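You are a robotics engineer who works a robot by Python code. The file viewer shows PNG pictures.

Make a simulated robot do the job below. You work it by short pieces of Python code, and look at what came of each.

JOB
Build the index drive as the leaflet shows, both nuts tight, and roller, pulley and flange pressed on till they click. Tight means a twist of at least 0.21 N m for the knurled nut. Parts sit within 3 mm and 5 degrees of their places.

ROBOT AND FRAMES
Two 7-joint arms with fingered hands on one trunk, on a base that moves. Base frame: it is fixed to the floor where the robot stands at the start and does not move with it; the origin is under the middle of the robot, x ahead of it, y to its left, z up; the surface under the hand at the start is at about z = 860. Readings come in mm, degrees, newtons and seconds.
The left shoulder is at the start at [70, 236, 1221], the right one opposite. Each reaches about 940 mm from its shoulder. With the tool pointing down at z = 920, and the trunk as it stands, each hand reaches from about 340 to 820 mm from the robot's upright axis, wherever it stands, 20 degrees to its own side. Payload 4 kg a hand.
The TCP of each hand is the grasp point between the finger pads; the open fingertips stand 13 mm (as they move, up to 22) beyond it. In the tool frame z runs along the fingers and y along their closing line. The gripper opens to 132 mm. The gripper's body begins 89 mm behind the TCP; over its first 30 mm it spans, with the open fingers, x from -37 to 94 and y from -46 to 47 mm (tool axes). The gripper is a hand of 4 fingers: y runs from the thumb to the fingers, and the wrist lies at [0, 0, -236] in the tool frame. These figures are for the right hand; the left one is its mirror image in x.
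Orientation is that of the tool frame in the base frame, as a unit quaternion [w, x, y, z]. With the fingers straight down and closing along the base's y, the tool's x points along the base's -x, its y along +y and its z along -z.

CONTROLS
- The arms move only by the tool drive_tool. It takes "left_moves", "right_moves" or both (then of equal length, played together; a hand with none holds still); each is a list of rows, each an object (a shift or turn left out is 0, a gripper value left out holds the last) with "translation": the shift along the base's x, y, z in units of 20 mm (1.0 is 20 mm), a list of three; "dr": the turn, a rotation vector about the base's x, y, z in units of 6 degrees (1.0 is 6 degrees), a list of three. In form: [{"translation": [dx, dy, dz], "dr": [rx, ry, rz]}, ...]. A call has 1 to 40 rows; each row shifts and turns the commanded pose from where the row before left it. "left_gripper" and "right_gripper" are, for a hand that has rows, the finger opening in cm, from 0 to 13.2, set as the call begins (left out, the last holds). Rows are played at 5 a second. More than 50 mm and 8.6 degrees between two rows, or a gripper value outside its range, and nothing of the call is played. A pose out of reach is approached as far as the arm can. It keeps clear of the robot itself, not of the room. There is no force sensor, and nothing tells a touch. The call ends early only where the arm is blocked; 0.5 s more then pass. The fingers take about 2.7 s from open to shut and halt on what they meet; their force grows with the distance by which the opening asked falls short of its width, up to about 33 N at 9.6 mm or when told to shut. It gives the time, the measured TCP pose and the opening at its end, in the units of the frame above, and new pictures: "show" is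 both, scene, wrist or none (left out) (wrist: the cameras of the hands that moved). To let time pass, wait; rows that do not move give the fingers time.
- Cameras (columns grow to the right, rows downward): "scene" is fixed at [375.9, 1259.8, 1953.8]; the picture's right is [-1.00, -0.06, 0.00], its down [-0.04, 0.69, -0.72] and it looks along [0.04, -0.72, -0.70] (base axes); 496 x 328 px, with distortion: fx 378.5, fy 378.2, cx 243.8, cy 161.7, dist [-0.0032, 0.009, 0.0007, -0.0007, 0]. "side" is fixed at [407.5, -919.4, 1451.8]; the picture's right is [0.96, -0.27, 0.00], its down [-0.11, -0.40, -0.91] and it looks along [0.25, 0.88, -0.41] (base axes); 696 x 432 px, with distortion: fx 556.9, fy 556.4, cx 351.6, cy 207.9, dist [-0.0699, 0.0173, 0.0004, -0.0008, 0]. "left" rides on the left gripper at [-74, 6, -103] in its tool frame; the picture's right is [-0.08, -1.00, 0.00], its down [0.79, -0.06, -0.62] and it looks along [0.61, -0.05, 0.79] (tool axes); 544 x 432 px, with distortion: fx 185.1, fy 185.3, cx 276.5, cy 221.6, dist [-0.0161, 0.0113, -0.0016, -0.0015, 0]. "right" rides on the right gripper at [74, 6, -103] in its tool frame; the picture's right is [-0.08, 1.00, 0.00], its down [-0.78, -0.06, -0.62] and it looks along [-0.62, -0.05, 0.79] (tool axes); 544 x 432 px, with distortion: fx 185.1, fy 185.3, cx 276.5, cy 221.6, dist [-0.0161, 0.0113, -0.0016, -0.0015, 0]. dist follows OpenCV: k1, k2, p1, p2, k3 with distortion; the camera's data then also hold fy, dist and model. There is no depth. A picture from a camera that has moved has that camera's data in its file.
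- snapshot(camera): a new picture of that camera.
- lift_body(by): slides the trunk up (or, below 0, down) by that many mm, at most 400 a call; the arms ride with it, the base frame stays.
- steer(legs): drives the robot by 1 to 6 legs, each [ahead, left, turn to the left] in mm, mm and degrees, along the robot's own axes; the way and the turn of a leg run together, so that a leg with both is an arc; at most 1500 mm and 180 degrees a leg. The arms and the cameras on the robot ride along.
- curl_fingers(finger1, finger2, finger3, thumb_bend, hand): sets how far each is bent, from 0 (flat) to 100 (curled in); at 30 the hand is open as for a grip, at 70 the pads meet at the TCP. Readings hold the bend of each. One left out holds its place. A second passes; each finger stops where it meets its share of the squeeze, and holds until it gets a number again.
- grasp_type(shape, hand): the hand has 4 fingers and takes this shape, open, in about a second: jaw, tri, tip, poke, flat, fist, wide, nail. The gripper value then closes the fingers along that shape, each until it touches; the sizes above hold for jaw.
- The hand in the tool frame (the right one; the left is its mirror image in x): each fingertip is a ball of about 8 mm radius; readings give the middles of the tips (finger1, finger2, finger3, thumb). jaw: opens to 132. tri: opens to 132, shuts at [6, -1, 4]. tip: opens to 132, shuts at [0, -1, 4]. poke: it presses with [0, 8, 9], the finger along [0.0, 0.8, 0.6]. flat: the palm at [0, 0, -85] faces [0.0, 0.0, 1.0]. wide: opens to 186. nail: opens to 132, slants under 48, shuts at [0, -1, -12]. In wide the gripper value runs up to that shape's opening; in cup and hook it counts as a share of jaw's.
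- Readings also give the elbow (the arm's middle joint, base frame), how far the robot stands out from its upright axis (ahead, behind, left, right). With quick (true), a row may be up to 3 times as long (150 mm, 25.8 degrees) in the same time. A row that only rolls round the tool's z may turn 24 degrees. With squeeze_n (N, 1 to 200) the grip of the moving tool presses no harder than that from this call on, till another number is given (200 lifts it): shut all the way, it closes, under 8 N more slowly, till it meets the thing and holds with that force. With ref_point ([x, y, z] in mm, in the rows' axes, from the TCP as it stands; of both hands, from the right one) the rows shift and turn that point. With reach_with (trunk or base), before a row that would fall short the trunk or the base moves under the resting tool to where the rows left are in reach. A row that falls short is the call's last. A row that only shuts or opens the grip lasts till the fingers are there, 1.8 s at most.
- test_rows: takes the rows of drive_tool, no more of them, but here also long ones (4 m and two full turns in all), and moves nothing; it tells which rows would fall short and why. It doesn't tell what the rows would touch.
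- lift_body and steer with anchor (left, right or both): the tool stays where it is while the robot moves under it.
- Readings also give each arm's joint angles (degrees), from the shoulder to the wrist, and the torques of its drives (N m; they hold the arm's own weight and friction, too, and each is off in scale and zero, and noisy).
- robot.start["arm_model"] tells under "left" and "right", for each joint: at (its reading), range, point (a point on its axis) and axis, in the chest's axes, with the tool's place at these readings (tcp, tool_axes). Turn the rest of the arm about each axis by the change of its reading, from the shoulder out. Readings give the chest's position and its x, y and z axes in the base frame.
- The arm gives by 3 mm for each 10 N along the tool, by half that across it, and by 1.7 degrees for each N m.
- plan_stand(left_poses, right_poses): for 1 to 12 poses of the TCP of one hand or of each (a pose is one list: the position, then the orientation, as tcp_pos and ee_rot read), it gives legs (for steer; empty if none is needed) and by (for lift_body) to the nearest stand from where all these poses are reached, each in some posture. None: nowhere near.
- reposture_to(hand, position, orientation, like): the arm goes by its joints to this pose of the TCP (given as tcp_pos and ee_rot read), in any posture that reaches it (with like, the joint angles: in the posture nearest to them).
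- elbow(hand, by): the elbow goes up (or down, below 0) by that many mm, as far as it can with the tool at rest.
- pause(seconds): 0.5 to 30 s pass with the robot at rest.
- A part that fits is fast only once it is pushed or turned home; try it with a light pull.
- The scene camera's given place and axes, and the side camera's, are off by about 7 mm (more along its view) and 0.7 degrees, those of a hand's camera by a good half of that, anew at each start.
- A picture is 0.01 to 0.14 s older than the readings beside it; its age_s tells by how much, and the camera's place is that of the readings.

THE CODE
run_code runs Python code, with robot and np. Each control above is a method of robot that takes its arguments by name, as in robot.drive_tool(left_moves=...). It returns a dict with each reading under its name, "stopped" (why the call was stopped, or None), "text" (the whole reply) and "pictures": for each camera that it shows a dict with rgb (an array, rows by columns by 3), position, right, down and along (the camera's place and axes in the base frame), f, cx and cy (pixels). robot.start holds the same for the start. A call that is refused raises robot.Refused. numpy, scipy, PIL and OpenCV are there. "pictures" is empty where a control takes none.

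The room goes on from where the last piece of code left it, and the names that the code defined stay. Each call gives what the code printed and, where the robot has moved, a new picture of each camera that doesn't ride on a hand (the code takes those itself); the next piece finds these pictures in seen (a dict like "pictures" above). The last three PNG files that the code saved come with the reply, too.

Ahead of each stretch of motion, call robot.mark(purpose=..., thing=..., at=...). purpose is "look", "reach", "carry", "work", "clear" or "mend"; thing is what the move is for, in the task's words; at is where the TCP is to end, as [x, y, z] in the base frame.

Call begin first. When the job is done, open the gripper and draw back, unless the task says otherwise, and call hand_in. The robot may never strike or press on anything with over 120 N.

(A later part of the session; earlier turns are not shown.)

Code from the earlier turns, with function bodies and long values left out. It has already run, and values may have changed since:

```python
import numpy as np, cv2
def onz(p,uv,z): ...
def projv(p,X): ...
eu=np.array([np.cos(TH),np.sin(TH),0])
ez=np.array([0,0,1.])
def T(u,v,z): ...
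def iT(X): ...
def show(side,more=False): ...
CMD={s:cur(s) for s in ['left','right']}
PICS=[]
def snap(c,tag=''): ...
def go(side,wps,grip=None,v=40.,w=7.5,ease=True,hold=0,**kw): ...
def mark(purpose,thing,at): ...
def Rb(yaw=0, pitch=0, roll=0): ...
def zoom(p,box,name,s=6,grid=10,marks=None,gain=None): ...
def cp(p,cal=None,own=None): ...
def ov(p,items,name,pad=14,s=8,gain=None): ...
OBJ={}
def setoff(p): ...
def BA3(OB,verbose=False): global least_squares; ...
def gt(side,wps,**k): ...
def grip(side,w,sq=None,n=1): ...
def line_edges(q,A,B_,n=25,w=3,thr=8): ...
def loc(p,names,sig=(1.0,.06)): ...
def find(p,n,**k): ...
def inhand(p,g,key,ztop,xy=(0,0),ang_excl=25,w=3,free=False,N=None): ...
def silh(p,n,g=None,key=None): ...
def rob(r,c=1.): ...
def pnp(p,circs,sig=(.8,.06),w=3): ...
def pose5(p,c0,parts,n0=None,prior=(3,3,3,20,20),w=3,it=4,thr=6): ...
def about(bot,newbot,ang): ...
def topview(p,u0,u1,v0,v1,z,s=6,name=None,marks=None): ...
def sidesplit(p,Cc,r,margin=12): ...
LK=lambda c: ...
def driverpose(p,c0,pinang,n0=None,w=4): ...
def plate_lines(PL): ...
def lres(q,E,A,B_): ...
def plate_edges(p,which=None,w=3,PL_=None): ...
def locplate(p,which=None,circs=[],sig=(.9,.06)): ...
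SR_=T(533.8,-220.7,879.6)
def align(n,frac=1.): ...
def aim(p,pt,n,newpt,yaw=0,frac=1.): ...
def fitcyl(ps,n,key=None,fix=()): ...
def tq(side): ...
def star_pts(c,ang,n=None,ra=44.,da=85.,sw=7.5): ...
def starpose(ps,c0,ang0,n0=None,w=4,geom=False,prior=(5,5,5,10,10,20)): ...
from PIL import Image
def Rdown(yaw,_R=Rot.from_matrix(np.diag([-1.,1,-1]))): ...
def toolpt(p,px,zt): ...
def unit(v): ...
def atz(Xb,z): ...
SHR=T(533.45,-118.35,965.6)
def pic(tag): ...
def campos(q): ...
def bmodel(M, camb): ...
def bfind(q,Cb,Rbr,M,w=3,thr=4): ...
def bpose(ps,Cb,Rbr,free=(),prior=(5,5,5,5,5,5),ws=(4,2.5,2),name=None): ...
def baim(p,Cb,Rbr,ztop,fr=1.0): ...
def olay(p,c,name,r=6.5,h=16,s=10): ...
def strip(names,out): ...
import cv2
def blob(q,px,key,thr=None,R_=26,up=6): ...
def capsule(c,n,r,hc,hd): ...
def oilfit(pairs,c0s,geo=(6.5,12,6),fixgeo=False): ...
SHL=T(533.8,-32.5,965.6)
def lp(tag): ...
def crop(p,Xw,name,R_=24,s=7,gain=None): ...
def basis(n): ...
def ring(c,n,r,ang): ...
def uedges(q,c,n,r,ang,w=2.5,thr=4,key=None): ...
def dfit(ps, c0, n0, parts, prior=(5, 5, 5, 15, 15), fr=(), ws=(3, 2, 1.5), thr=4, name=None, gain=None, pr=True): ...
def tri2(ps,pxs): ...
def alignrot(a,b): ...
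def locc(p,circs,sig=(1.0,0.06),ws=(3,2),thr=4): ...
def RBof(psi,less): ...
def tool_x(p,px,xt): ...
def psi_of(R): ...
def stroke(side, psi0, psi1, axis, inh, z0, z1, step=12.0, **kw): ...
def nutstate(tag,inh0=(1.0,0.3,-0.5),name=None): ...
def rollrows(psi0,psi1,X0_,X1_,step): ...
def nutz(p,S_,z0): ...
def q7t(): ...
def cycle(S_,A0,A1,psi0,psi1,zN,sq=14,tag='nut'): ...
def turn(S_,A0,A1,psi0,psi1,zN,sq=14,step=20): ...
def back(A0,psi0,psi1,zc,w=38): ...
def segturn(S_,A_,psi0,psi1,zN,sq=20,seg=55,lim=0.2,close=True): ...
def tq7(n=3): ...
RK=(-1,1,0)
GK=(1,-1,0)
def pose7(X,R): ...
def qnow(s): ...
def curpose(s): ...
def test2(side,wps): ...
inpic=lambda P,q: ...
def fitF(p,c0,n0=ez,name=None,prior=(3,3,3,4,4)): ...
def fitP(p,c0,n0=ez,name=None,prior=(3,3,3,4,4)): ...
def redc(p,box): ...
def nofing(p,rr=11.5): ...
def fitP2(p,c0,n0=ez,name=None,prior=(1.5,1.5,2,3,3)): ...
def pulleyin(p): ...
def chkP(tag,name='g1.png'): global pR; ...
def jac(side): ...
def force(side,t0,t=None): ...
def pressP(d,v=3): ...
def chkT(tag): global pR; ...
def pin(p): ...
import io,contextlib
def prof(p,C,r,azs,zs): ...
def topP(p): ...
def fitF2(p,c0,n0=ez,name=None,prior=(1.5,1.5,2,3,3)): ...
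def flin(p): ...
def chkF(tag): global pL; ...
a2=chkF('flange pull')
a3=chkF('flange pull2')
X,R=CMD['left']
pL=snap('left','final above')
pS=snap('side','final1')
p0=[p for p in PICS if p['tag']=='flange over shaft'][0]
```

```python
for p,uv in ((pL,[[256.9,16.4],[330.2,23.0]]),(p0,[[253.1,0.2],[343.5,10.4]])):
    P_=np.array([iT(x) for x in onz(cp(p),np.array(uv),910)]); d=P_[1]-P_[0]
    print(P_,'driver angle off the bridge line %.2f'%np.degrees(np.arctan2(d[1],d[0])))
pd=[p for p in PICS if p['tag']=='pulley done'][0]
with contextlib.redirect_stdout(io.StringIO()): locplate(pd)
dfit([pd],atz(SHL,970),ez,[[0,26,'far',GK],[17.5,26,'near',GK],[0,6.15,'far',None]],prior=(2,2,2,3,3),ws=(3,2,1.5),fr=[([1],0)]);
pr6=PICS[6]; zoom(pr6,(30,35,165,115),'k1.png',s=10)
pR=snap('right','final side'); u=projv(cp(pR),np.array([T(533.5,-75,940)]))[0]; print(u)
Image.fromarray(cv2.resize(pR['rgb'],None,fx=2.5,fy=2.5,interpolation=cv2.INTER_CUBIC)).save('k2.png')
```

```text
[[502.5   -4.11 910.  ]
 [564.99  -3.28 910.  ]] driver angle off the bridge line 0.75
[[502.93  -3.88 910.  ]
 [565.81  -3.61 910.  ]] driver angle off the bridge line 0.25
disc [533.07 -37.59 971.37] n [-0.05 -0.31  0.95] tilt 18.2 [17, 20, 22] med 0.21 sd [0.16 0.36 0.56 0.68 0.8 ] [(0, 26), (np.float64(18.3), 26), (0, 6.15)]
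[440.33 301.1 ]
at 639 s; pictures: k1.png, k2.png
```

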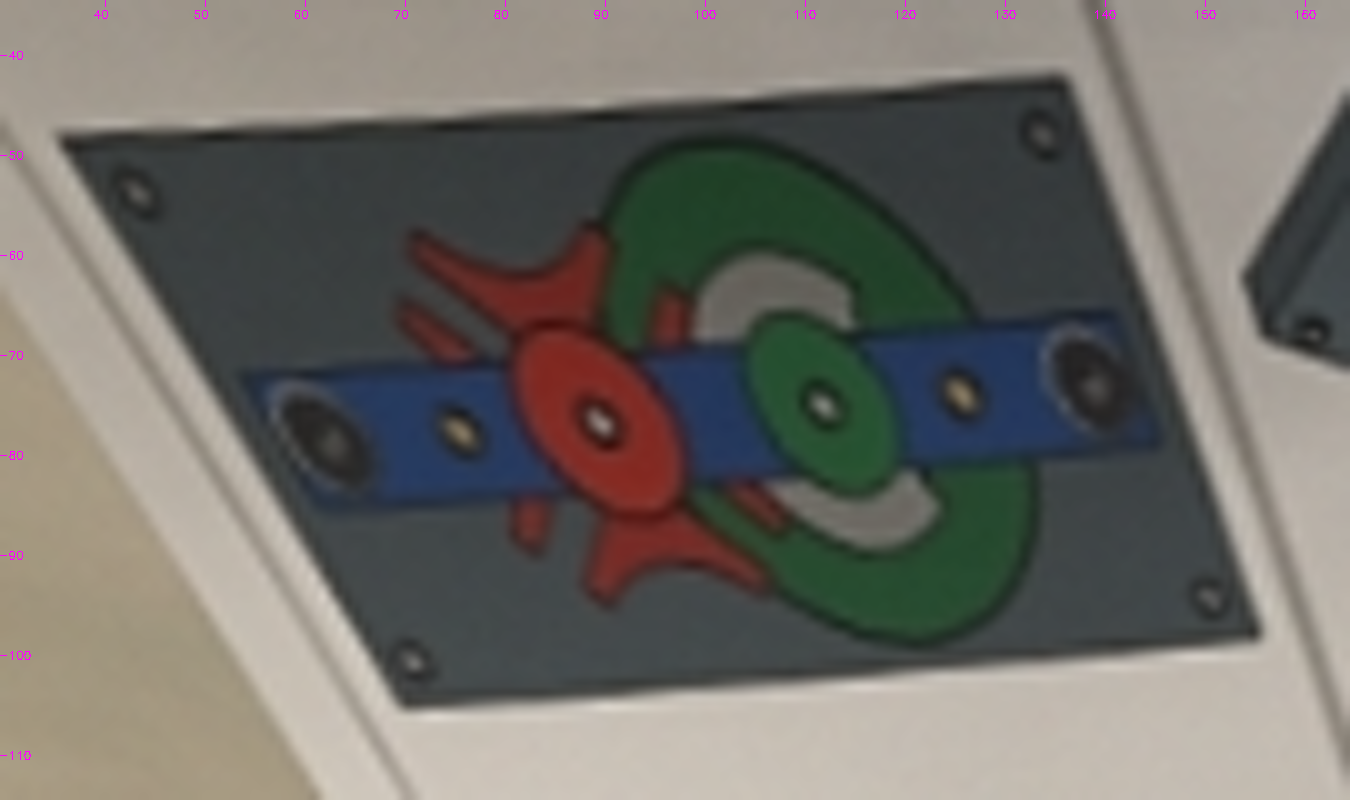

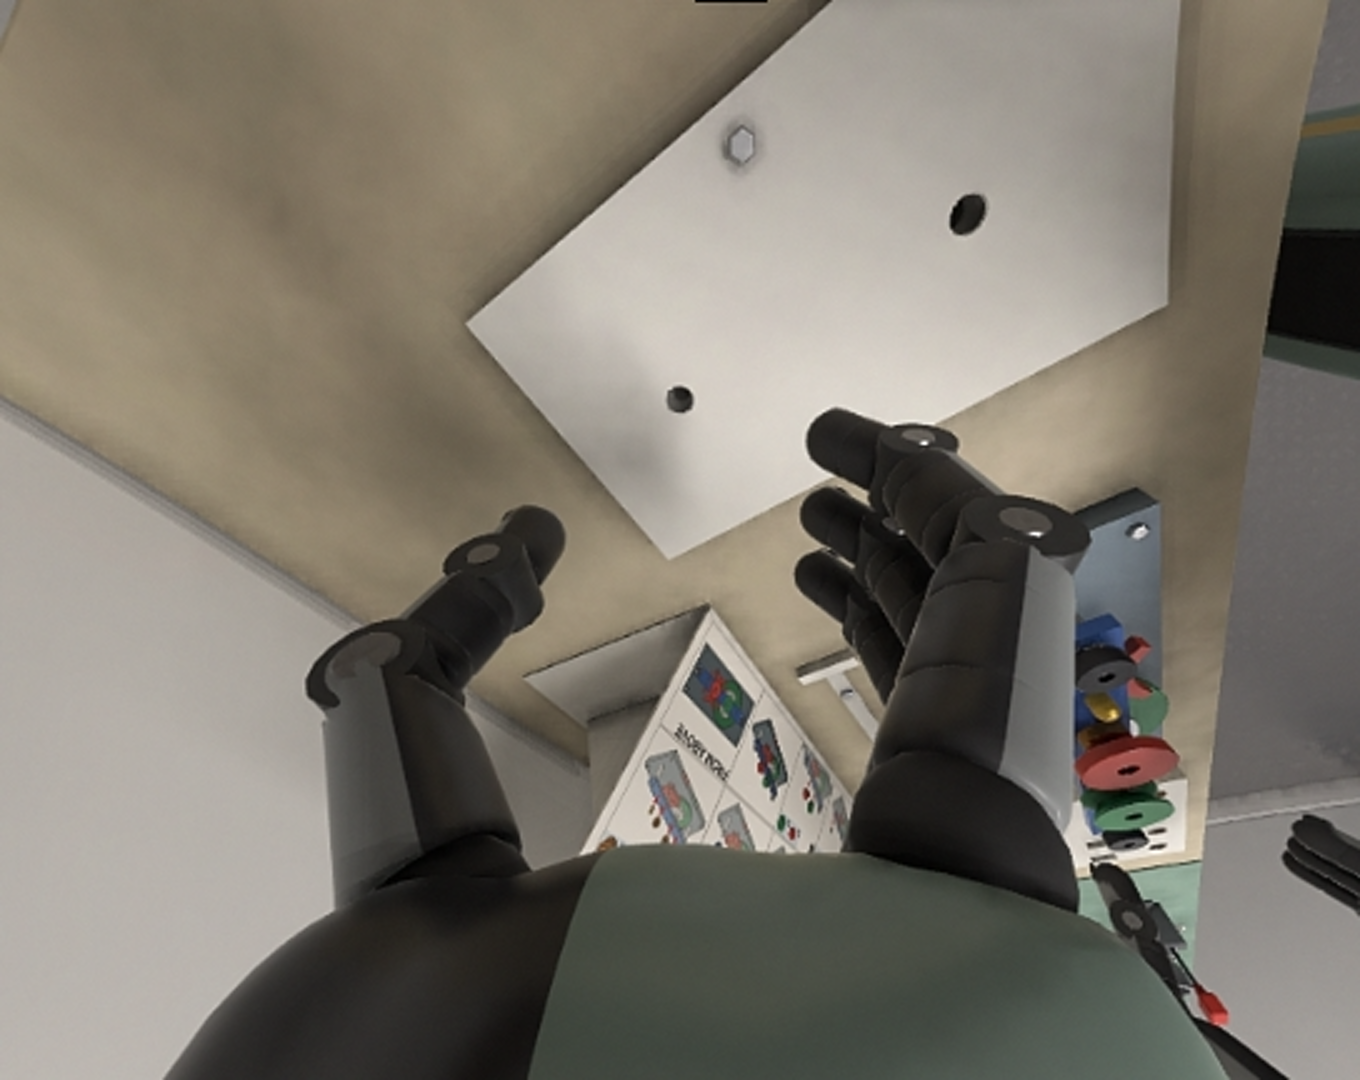

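```python
print(pd['own'])
it=[(atz(SHL,969.6),26),(atz(SHL,952),26),(atz(SHL,969.6),6.15)]
ov(pd,it,'t0.png',s=9,gain=(0,180))
pR['own']=np.zeros(6)
ov(pR,it+[(atz(SHR,969.6),28),(atz(SHR,961.6),28),(atz(SR_,959),15)],'t1.png',s=9,gain=(0,180))
strip(['t0.png','t1.png'],'k1.png')
pC=snap('scene','final'); s0=PICS[0]
A=np.vstack([cv2.resize(p['rgb'],None,fx=2,fy=2,interpolation=cv2.INTER_CUBIC) for p in (s0,pC)]); Image.fromarray(A).save('k2.png')
s1=[p for p in PICS if p['cam']=='side'][0]
A=np.vstack([cv2.resize(p['rgb'],None,fx=1.6,fy=1.6,interpolation=cv2.INTER_CUBIC) for p in (s1,pS)]); Image.fromarray(A).save('k3.png')
```

```text
[ 1.2  -0.3  -0.59  0.02 -0.02 -0.02]
at 639 s; pictures: k1.png, k2.png, k3.png
```

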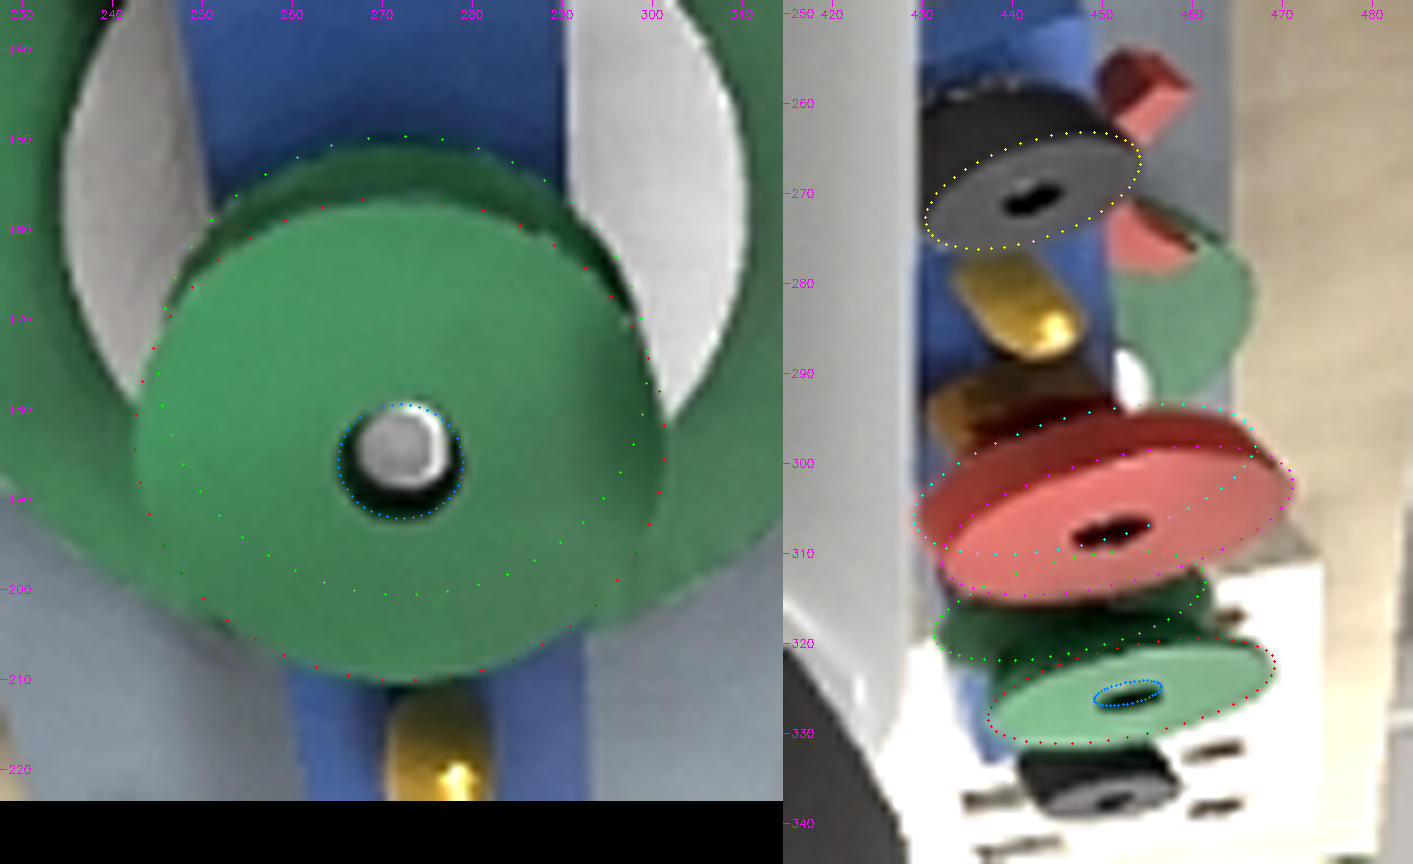

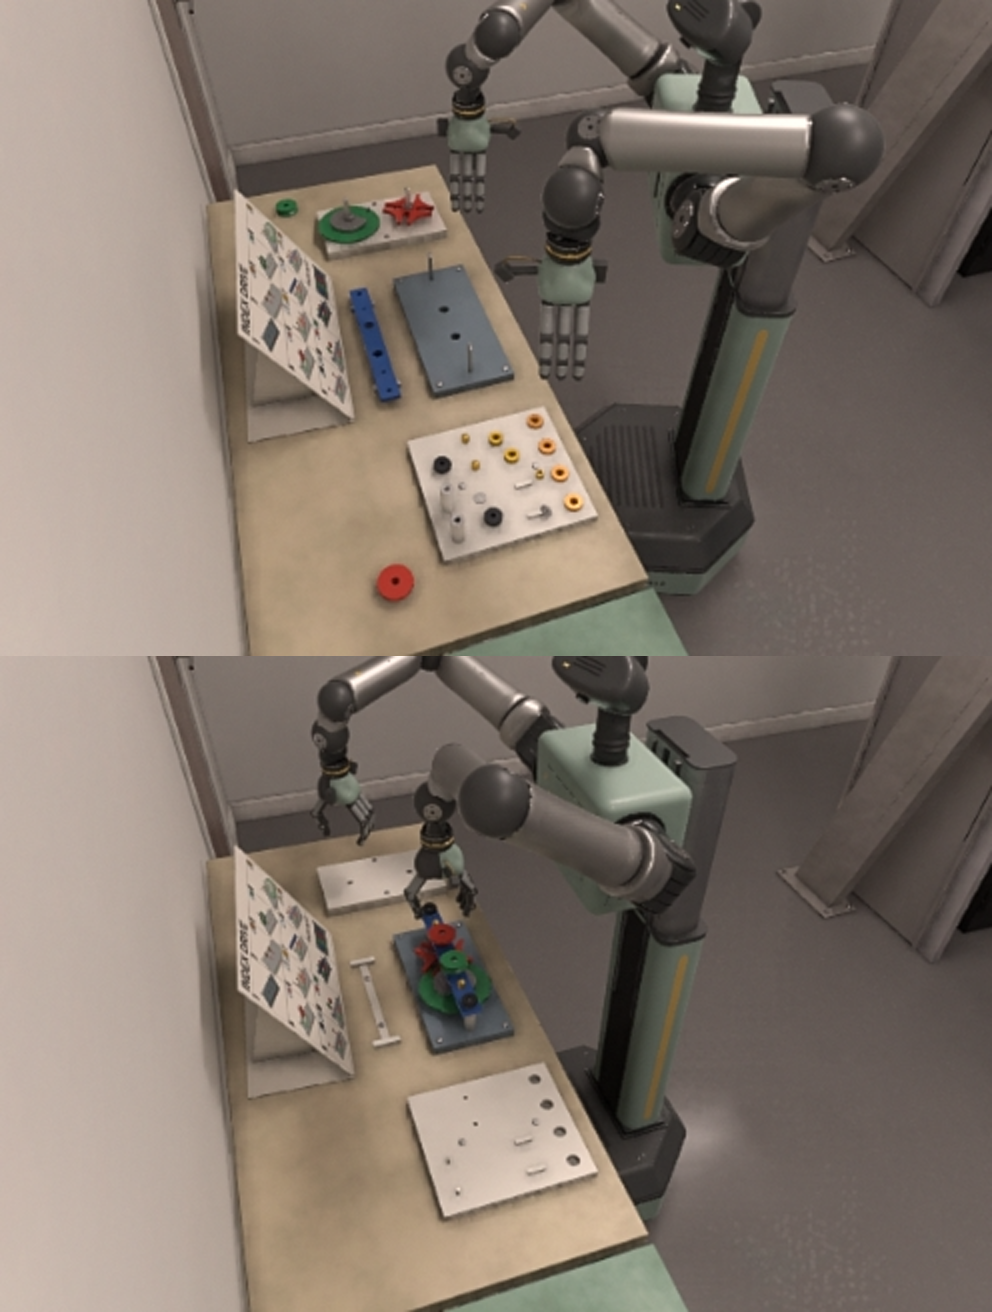

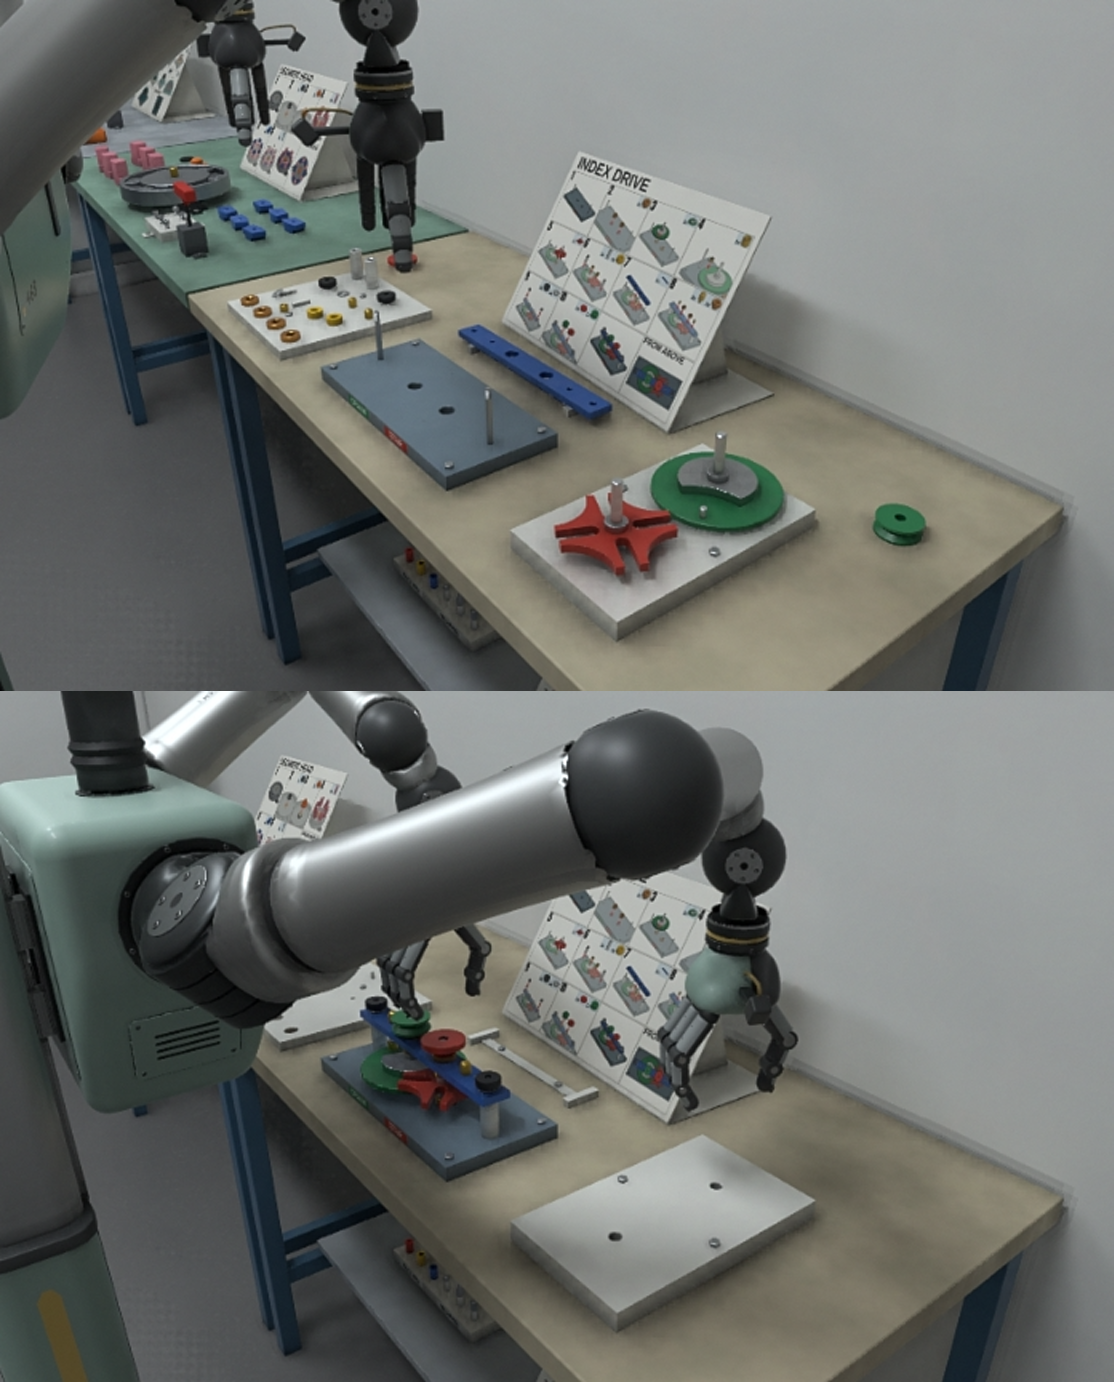

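```python
mark('clear','index drive',T(620,270,1035))
go('left',[(T(620,270,1035),Rb(112))],v=44,grip=90)
show('left');show('right')
pL=snap('left','final'); u=projv(cp(pL),np.array([T(533.8,10,925)]))[0]; print(u)
zoom(pL,(u[0]-65,u[1]-50,u[0]+65,u[1]+55),'k1.png',s=9,gain=(0,200))
pS=snap('side','final2'); zoom(pS,(190,180,360,315),'k2.png',s=8,gain=(0,170))
```

```text
left uvz [ 621.62  268.49 1035.4 ] rot [112.08   0.17   0.2 ] w 87.0 q [140.2, 57.3, -132.4, 113.2, -82.7, 23.3, -20.7] t 641.9
right uvz [ 661.01 -470.2  1017.1 ] rot [61.79 -0.33  0.14] w 68.2 q [133.3, 55.9, -130.1, 104.8, -81.6, 21.0, -19.3] t 641.9
[173.43 264.81]
at 642 s; pictures: scene, side, k1.png, k2.png
```

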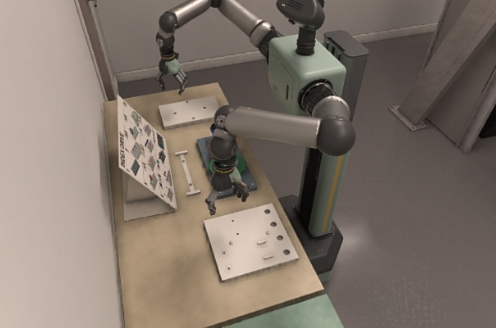

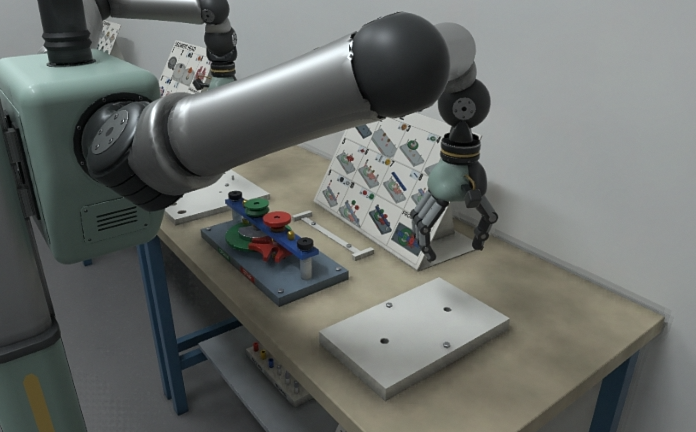

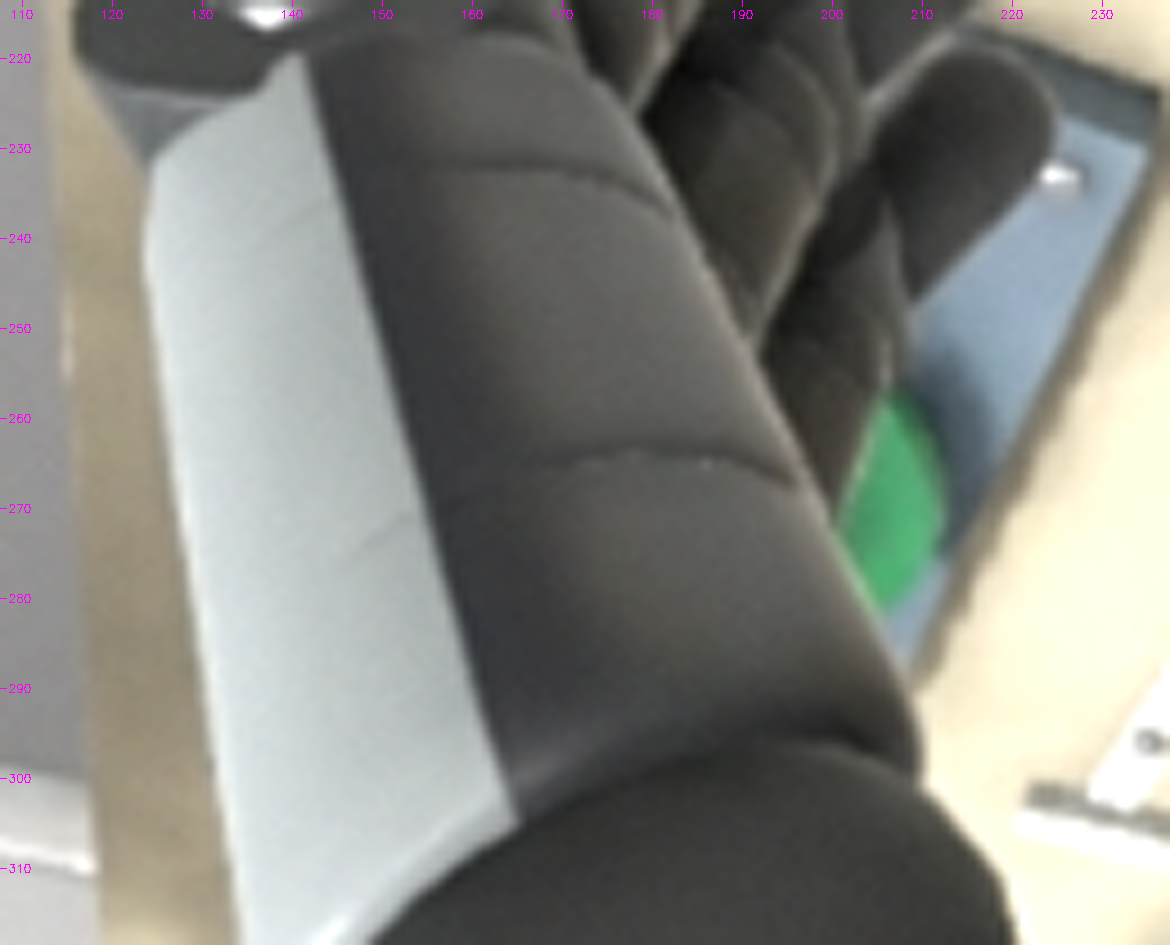

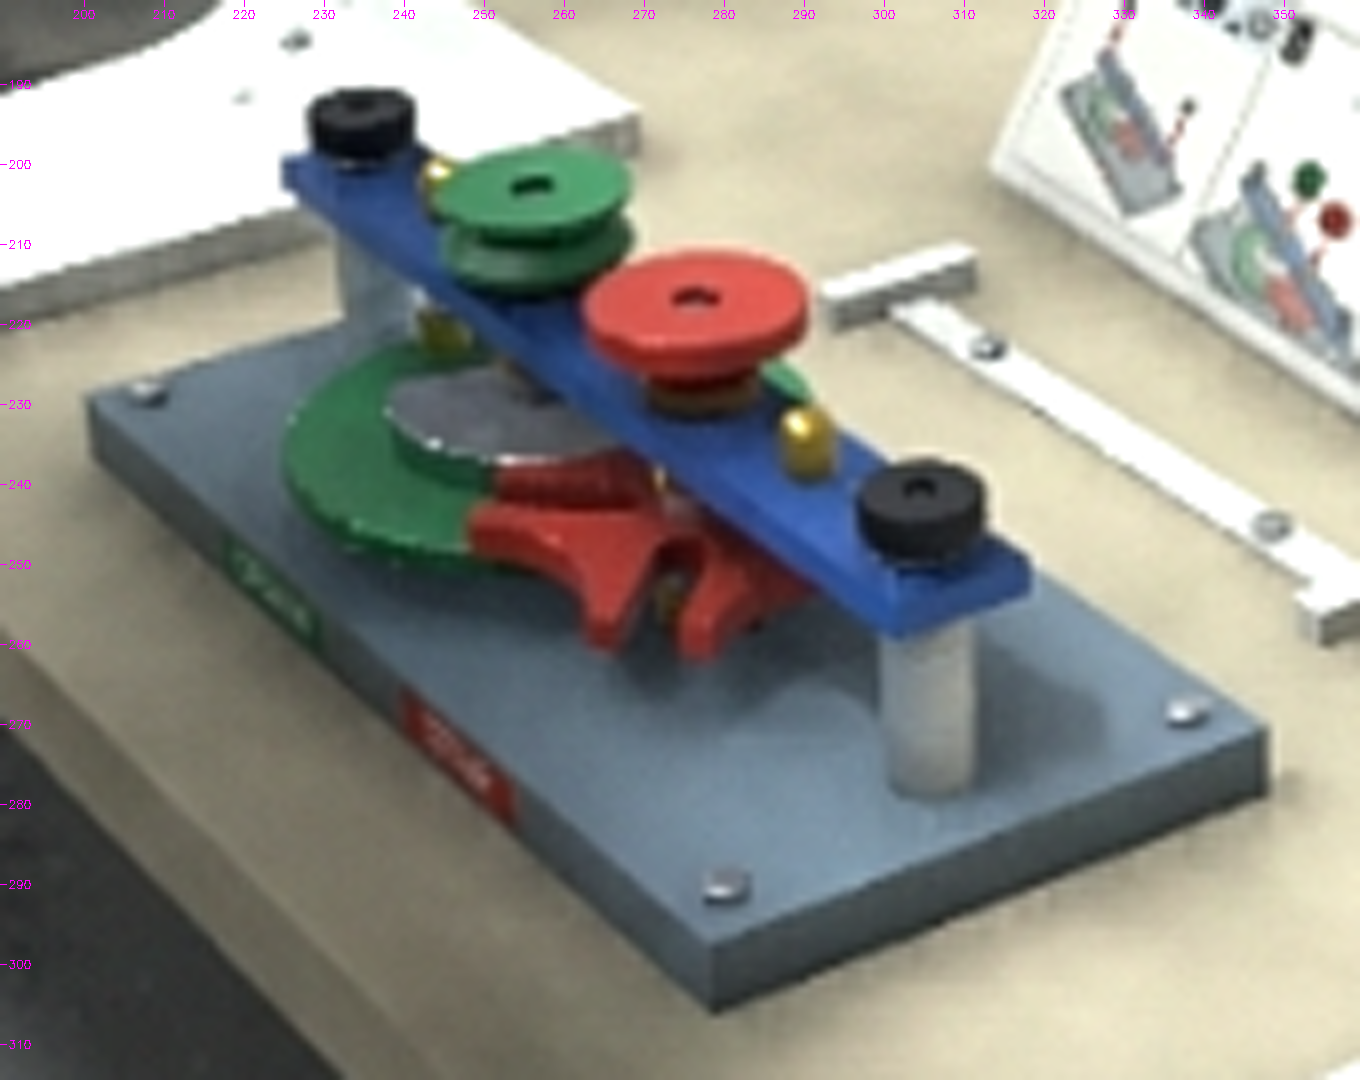

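Request:
hand_in()

```text
Handed in.
```

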